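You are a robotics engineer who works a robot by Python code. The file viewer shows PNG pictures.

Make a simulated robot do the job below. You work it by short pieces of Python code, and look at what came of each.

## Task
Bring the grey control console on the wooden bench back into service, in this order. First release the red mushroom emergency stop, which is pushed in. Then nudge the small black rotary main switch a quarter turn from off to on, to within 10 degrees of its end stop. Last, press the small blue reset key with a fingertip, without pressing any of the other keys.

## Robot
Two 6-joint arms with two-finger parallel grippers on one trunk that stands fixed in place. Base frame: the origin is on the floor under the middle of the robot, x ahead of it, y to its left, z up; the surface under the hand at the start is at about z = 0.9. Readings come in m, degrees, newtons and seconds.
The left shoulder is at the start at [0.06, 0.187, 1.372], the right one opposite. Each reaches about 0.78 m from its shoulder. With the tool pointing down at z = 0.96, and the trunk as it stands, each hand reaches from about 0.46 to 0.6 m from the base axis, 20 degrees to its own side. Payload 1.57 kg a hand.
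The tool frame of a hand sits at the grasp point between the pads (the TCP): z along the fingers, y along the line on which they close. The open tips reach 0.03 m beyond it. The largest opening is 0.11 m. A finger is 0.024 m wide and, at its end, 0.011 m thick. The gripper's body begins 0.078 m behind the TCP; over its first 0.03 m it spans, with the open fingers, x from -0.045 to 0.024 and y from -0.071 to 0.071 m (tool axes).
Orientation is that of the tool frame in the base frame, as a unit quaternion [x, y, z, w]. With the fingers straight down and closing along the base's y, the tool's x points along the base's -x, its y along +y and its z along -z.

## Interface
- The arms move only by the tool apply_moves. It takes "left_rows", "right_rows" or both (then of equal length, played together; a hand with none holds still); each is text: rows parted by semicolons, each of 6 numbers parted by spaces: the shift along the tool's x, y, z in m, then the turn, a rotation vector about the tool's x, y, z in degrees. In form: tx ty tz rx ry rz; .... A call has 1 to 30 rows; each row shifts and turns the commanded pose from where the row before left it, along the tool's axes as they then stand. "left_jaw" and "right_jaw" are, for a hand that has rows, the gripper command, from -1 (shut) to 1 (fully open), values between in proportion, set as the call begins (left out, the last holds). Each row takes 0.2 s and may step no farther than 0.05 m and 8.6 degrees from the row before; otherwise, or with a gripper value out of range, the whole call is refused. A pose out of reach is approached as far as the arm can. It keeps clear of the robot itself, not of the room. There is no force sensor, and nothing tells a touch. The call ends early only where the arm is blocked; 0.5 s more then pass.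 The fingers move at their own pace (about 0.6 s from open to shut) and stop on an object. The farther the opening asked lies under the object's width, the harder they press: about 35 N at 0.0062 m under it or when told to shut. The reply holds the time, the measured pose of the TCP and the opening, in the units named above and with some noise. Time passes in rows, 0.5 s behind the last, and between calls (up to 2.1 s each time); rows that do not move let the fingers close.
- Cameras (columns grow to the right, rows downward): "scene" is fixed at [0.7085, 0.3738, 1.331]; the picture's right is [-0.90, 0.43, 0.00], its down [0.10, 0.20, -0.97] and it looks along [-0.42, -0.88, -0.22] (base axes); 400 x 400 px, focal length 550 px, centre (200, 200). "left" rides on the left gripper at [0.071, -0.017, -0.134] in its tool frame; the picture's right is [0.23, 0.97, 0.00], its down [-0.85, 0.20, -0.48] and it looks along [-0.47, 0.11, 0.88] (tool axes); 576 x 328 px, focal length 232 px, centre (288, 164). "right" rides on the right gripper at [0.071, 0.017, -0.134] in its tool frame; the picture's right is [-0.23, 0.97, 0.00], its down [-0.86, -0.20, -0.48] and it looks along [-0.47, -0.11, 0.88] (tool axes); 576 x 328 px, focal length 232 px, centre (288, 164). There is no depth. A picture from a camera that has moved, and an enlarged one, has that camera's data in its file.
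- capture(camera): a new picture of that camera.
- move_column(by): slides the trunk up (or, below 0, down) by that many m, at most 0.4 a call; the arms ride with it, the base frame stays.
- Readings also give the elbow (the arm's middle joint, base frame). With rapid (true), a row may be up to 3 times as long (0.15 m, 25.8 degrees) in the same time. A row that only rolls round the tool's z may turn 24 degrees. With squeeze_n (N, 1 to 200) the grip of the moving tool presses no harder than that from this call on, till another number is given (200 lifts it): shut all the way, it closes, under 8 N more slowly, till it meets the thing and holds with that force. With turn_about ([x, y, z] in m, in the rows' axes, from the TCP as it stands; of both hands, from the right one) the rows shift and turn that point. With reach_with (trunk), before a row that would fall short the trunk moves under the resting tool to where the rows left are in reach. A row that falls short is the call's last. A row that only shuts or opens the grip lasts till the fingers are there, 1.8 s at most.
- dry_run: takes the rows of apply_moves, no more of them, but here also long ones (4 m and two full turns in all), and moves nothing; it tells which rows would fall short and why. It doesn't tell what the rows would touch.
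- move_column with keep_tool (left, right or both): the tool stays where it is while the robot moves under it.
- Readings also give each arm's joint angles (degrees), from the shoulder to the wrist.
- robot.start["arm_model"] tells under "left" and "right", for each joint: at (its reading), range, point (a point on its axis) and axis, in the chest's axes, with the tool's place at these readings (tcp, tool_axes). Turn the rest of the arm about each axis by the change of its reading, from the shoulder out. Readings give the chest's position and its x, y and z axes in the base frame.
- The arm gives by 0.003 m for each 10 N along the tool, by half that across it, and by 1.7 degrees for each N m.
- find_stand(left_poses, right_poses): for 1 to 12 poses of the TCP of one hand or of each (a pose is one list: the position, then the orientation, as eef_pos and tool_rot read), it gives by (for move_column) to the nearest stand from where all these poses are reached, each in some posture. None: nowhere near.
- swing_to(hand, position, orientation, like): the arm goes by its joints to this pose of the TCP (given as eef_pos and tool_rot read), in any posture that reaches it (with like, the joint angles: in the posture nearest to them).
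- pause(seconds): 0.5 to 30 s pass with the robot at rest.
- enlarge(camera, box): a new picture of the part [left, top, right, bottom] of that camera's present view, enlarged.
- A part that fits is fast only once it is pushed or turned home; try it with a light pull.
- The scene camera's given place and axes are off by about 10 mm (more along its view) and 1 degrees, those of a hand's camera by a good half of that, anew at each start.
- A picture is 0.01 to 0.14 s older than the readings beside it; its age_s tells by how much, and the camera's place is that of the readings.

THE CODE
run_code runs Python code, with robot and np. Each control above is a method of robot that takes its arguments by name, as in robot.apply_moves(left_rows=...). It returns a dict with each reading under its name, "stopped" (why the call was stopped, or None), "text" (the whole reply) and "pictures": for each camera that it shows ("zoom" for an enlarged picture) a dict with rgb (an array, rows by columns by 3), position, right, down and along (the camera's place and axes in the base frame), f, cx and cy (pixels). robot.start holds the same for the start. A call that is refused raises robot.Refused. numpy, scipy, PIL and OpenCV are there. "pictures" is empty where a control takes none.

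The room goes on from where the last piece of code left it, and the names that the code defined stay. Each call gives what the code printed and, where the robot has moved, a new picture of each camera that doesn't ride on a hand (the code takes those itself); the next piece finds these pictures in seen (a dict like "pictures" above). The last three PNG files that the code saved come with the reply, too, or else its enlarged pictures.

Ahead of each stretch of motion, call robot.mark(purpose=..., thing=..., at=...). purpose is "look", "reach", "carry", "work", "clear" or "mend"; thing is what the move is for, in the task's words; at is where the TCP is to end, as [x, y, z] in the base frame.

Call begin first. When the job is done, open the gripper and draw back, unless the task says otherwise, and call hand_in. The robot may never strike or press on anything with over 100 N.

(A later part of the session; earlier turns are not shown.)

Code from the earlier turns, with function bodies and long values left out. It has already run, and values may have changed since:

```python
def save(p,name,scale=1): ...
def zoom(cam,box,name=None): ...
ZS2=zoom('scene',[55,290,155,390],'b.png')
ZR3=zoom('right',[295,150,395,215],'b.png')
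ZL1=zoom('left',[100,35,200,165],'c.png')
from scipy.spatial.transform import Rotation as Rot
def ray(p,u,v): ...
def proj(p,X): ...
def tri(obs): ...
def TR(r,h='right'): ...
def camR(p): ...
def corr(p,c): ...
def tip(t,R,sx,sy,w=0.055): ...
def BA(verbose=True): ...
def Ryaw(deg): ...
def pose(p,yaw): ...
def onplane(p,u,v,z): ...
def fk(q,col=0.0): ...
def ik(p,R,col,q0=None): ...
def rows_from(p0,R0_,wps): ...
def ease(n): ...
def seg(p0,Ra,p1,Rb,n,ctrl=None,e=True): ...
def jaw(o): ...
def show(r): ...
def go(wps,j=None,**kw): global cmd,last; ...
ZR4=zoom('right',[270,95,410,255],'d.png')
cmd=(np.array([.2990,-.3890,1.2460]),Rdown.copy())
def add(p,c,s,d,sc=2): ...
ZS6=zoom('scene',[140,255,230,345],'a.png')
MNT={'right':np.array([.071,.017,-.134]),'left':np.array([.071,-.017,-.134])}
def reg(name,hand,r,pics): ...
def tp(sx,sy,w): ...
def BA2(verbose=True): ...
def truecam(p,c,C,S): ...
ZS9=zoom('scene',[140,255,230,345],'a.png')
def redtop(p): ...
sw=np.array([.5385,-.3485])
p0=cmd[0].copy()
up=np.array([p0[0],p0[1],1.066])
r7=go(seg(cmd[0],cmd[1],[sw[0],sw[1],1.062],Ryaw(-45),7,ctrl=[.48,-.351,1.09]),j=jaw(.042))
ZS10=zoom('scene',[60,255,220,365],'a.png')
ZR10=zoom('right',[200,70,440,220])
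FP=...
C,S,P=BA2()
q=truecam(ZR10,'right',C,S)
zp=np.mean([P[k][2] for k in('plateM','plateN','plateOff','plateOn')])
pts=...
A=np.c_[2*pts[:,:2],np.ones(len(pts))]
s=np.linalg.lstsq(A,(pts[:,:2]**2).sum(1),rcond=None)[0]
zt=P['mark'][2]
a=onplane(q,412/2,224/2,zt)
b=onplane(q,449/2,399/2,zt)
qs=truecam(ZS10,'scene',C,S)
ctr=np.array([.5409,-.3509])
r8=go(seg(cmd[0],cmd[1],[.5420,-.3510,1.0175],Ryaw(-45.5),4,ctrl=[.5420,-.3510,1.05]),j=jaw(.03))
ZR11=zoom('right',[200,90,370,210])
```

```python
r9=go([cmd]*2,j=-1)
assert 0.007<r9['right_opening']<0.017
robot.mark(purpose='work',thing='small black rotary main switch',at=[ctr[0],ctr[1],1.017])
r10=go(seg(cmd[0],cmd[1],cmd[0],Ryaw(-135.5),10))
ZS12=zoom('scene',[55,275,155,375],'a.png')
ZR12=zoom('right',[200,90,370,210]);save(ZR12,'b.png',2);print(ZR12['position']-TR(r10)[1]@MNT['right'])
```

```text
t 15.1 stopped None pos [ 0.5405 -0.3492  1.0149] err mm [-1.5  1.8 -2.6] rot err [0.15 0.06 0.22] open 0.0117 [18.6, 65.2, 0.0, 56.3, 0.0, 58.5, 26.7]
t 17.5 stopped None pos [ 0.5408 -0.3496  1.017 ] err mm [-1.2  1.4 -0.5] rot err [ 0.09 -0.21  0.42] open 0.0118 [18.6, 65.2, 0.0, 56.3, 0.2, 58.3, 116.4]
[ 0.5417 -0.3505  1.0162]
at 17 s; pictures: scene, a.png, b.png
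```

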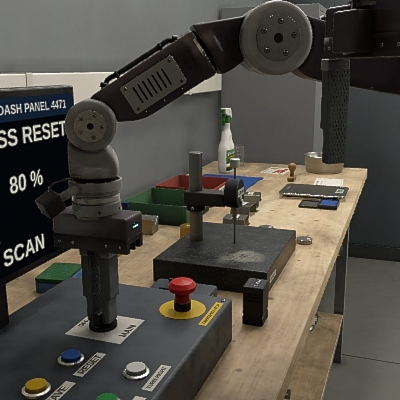

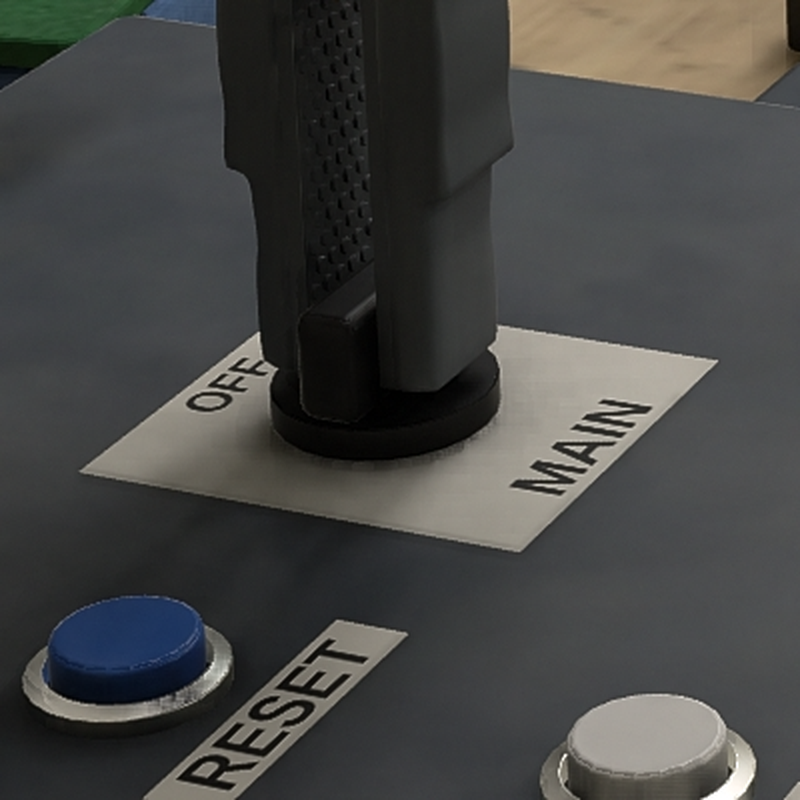

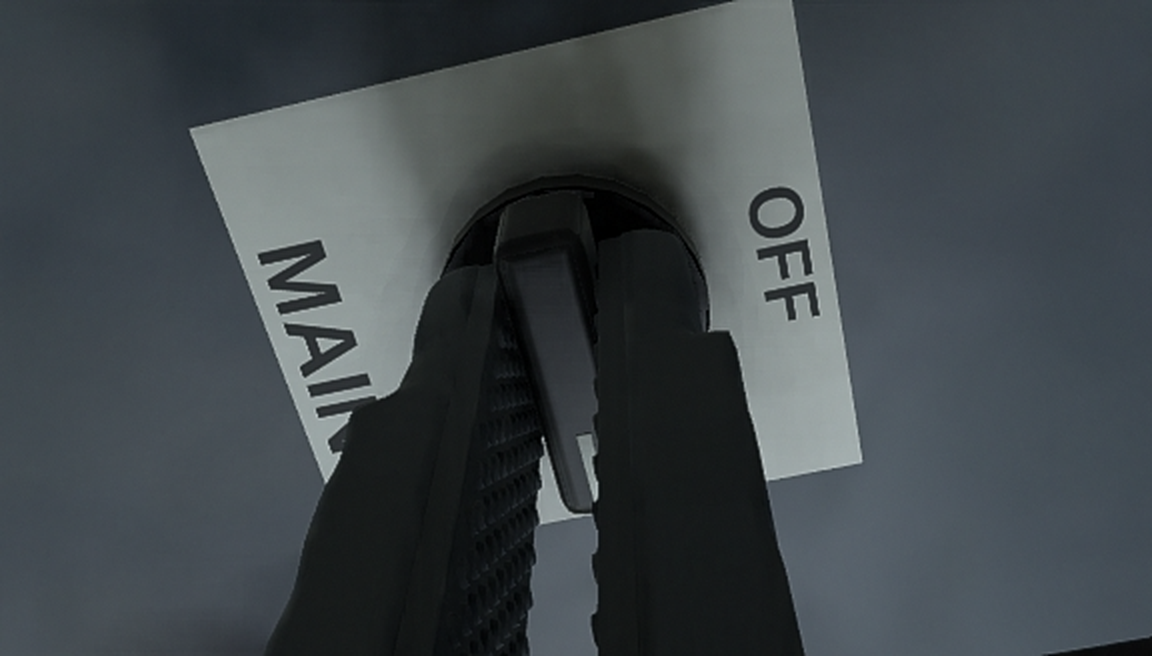

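```python
u=np.array([.986,-.165,0]);u/=np.linalg.norm(u)
Rk=Rot.from_rotvec(np.cross([0,0,-1],u)*np.radians(12)).as_matrix()@Ryaw(-135.5)
print('tool z',Rk[:,2])
corner=np.array([-.011,-.010,.03])
key=P['blue'].copy()
touch=key-0.004*u-Rk@corner
hover=touch+[0,0,.016]
print(touch,ik(hover,Rk,-0.1,r10['right_joint angles']),ik(touch-[0,0,.008],Rk,-0.1,r10['right_joint angles']))
p0=cmd[0].copy();up=np.array([p0[0],p0[1],1.052])
w1=[cmd]*2+seg(p0,cmd[1],up,cmd[1],3)
w2=seg(up,cmd[1],hover,Rk,7,ctrl=[hover[0]-.008,hover[1]-.01,1.075])
d=robot.dry_run(right_rows=rows_from(*cmd,w1+w2+[(touch-[0,0,.008],Rk)]));print(d['text'])
assert 'every row is in reach' in d['text']
robot.mark(purpose='clear',thing='small black rotary main switch',at=up.tolist())
r11=go(w1,j=jaw(.032))
ZR13=zoom('right',[200,70,370,210]);save(ZR13,'c.png',2)
robot.mark(purpose='reach',thing='small blue reset key',at=hover.tolist())
r12=go(w2,j=-1)
ZS13=zoom('scene',[30,290,130,390],'a.png')
ZR14=zoom('right',[200,70,400,210]);save(ZR14,'b.png',2);print(ZR14['position']-TR(r12)[1]@MNT['right'])
```

```text
tool z [ 0.2051 -0.0343 -0.9781]
[ 0.6058 -0.2752  1.0154] (array([  9.1,  63.5,   0. ,  57.4,  -0. ,  47.1, 126.5]), np.float64(0.0)) (array([  9.1,  66.4,   0. ,  57. ,  -0. ,  44.6, 126.5]), np.float64(0.0))
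every row is in reach
t 19.1 stopped None pos [ 0.5412 -0.3477  1.0496] err mm [-0.8  3.3 -2.4] rot err [ 0.15 -0.06 -0.19] open 0.0319 [18.6, 61.4, 0.0, 56.2, 0.2, 62.2, 116.9]
t 20.8 stopped None pos [ 0.6034 -0.2731  1.0304] err mm [-2.4  2.1 -1. ] rot err [ 0.03  0.24 -0.09] open 0.0 [8.8, 62.7, 0.0, 59.6, -0.4, 45.7, 127.1]
[ 0.6047 -0.2728  1.0302]
at 21 s; pictures: scene, c.png, a.png, b.png
```

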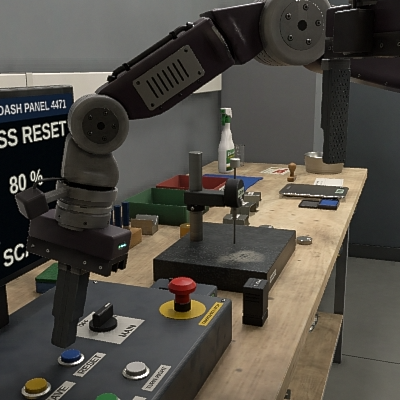

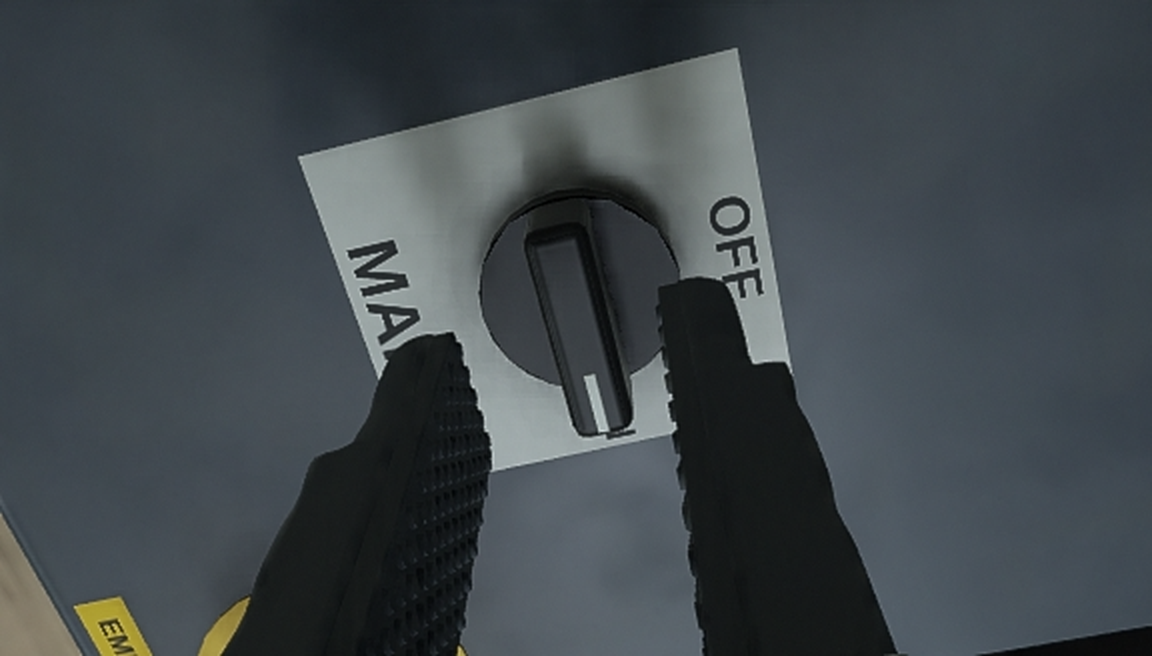

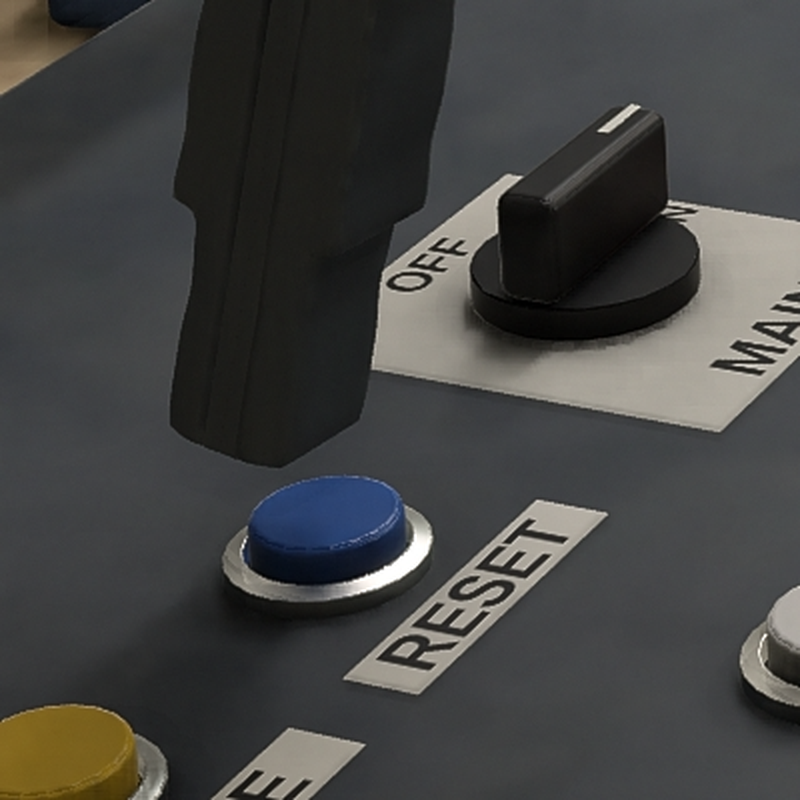

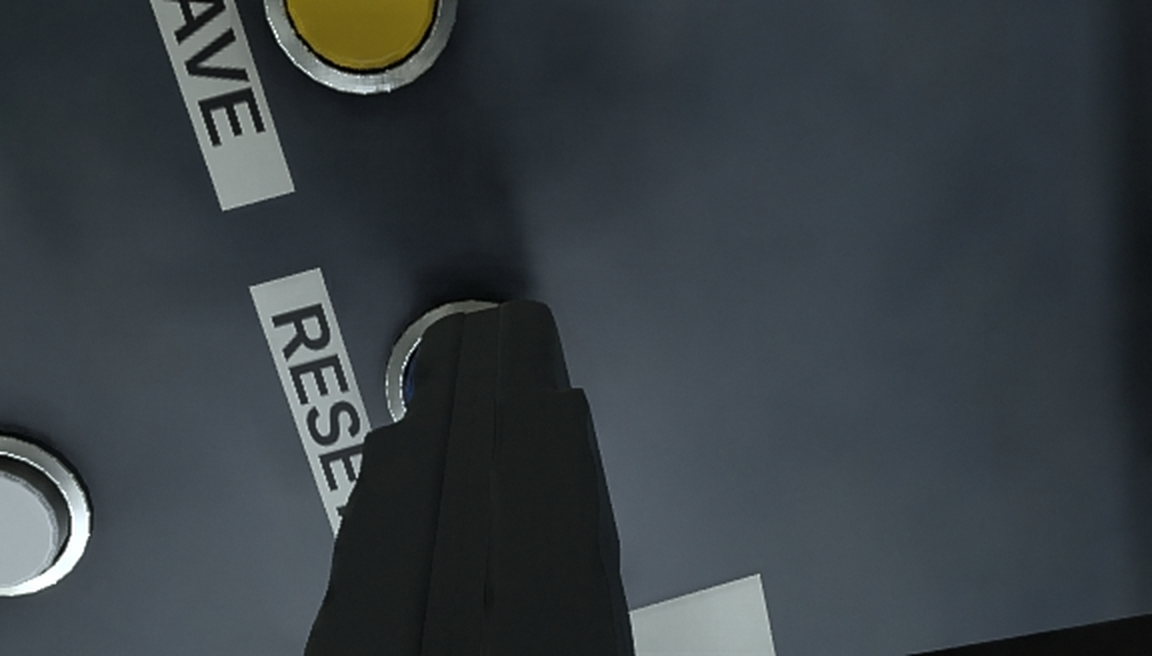

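```python
reg('r11','right',r11,[ZR13]);reg('r12','right',r12,[ZR14])
add(ZR13,'right',1.5,{'plateM':(298,157),'plateOff':(737,47)})
add(ZR14,'right',1.5,{'rs_R_near':(249,287),'rs_R_far':(319,268),'plateOff':(759,574)})
C,S,P=BA2(False);q=truecam(ZR13,'right',C,S)
a=onplane(q,556/2,234/2,1.002);b=onplane(q,603/2,433/2,1.002);print('bar heading',np.degrees(np.arctan2(*(b-a)[1::-1])))
print('corner - key',(S['r12'][0]+S['r12'][1]@corner-P['blue'])*1000)
pr=np.array([touch[0]+.0005,touch[1]-.0005,touch[2]-.006])
robot.mark(purpose='work',thing='small blue reset key',at=pr.tolist())
r13=go(seg(cmd[0],cmd[1],pr,Rk,5))
ZS14=zoom('scene',[30,290,130,390],'a.png')
ZS15=zoom('scene',[0,80,200,280],'b.png')
```

```text
r11 tcp [ 0.5412 -0.3477  1.0496] from cam [ 0.5405 -0.3492  1.05  ]
r12 tcp [ 0.6034 -0.2731  1.0304] from cam [ 0.6047 -0.2728  1.0302]
bar heading -136.38789801400418
corner - key [-5.5205  2.0753 15.238 ]
t 22.0 stopped None pos [ 0.6047 -0.2736  1.0112] err mm [-1.6  2.1  1.8] rot err [-0.03  0.1  -0.09] open 0.0 [8.9, 65.2, 0.0, 59.0, -0.3, 43.8, 127.0]
at 22 s; pictures: scene, a.png, b.png
```

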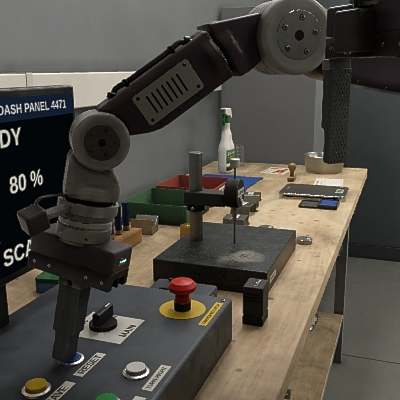

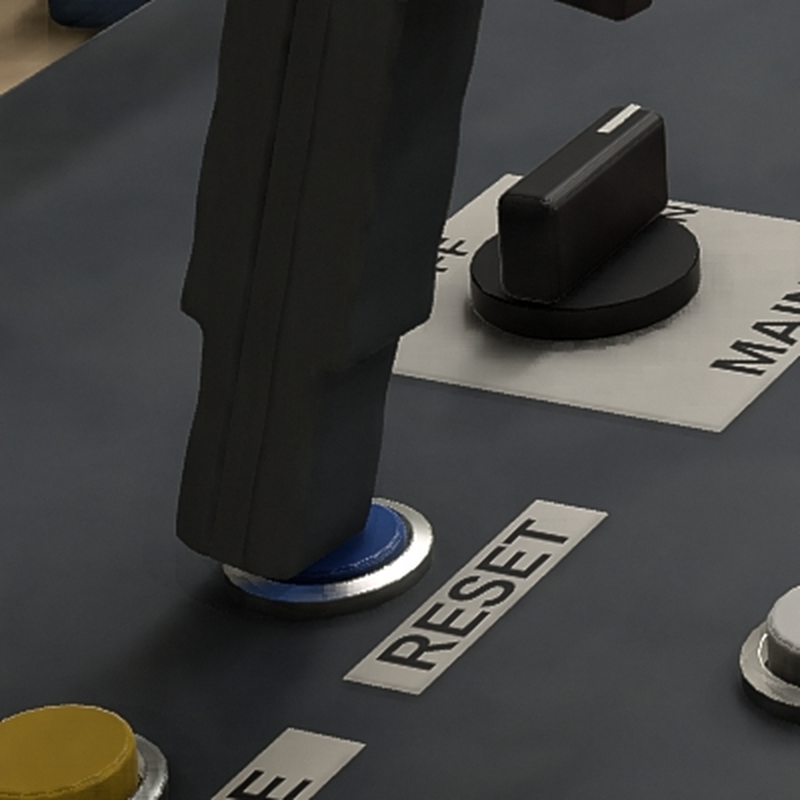

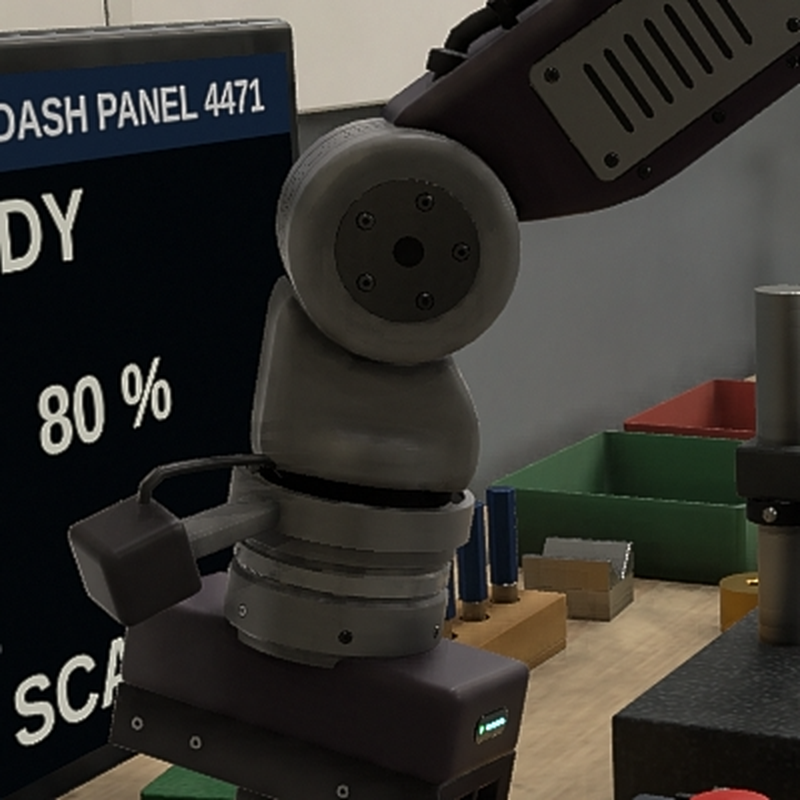

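```python
end=np.array([.49,-.30,1.16])
up=cmd[0]+[-.003,0,.045]
w1=seg(cmd[0],cmd[1],up,cmd[1],3)
w2=seg(up,cmd[1],end,Ryaw(-135.5),7,ctrl=[.585,-.28,1.14])
d=robot.dry_run(right_rows=rows_from(*cmd,w1+w2));print(d['text'])
assert 'every row is in reach' in d['text']
robot.mark(purpose='clear',thing='small blue reset key',at=end.tolist())
go(w1);r14=go(w2,j=1)
ZS16=zoom('scene',[0,240,240,400],'a.png')
ZS17=zoom('scene',[0,80,200,280],'b.png')
RF=robot.capture(camera='left')['pictures']['left'];save(RF,'c.png',2)
ZS18=zoom('scene',[140,255,230,345]);print([redtop(p) for p in (ZS6,ZS9,ZS18)])
```

```text
every row is in reach
t 23.0 stopped None pos [ 0.6017 -0.2746  1.0522] err mm [-1.6  1.1 -2.2] rot err [-0.03  0.1  -0.09] open 0.0 [9.0, 59.6, 0.0, 60.7, -0.3, 47.8, 126.8]
t 24.8 stopped None pos [ 0.4919 -0.2961  1.1595] err mm [ 1.9  3.9 -0.5] rot err [ 0.15 -0.06  0.06] open 0.1098 [14.2, 37.7, 0.0, 77.4, 0.1, 64.8, 121.2]
[[123, 125, 128, 136], [110, 106, 107, 114], [100, 102, 107, 114]]
at 25 s; pictures: scene, a.png, b.png, c.png
```

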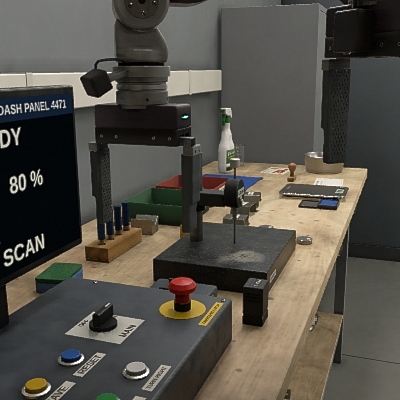

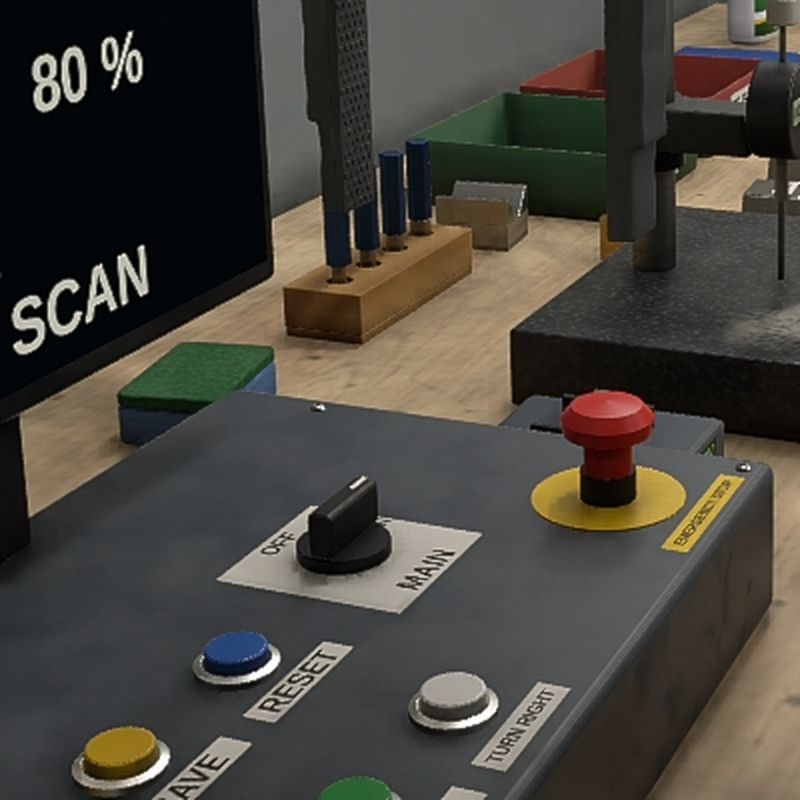

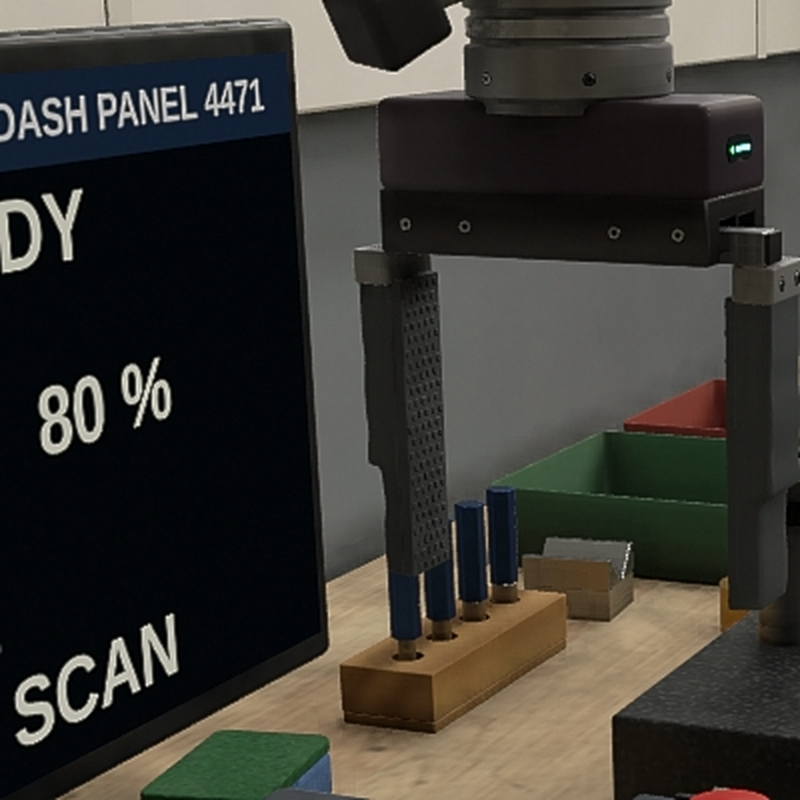

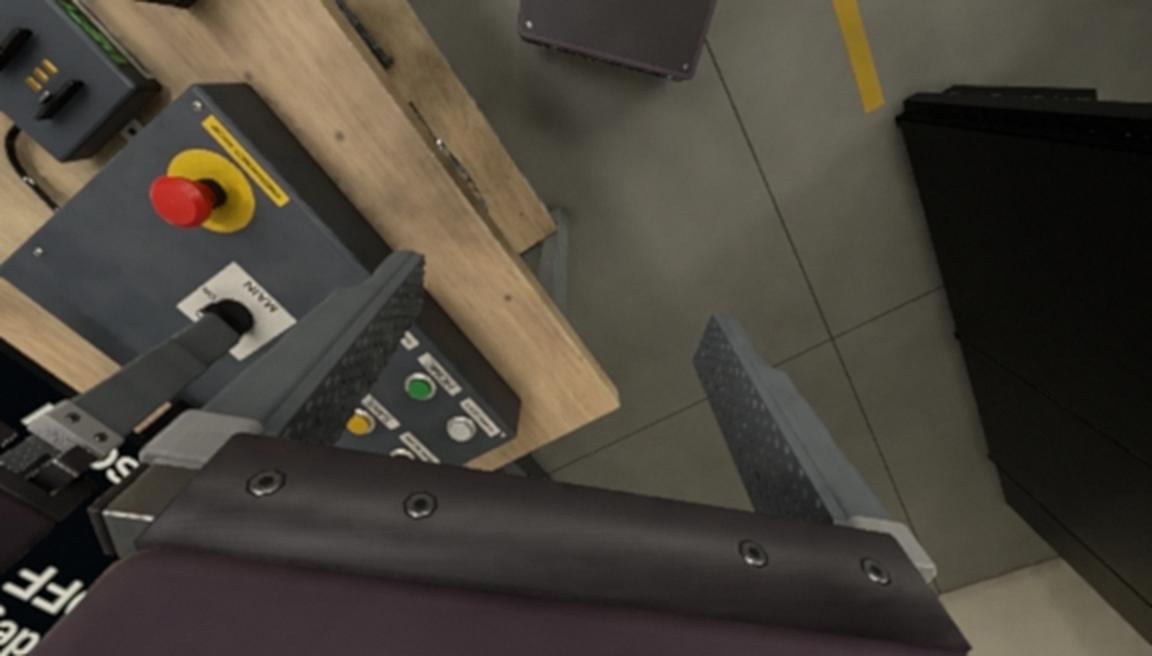

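Request:
hand_in()

```text
Handed in.
```

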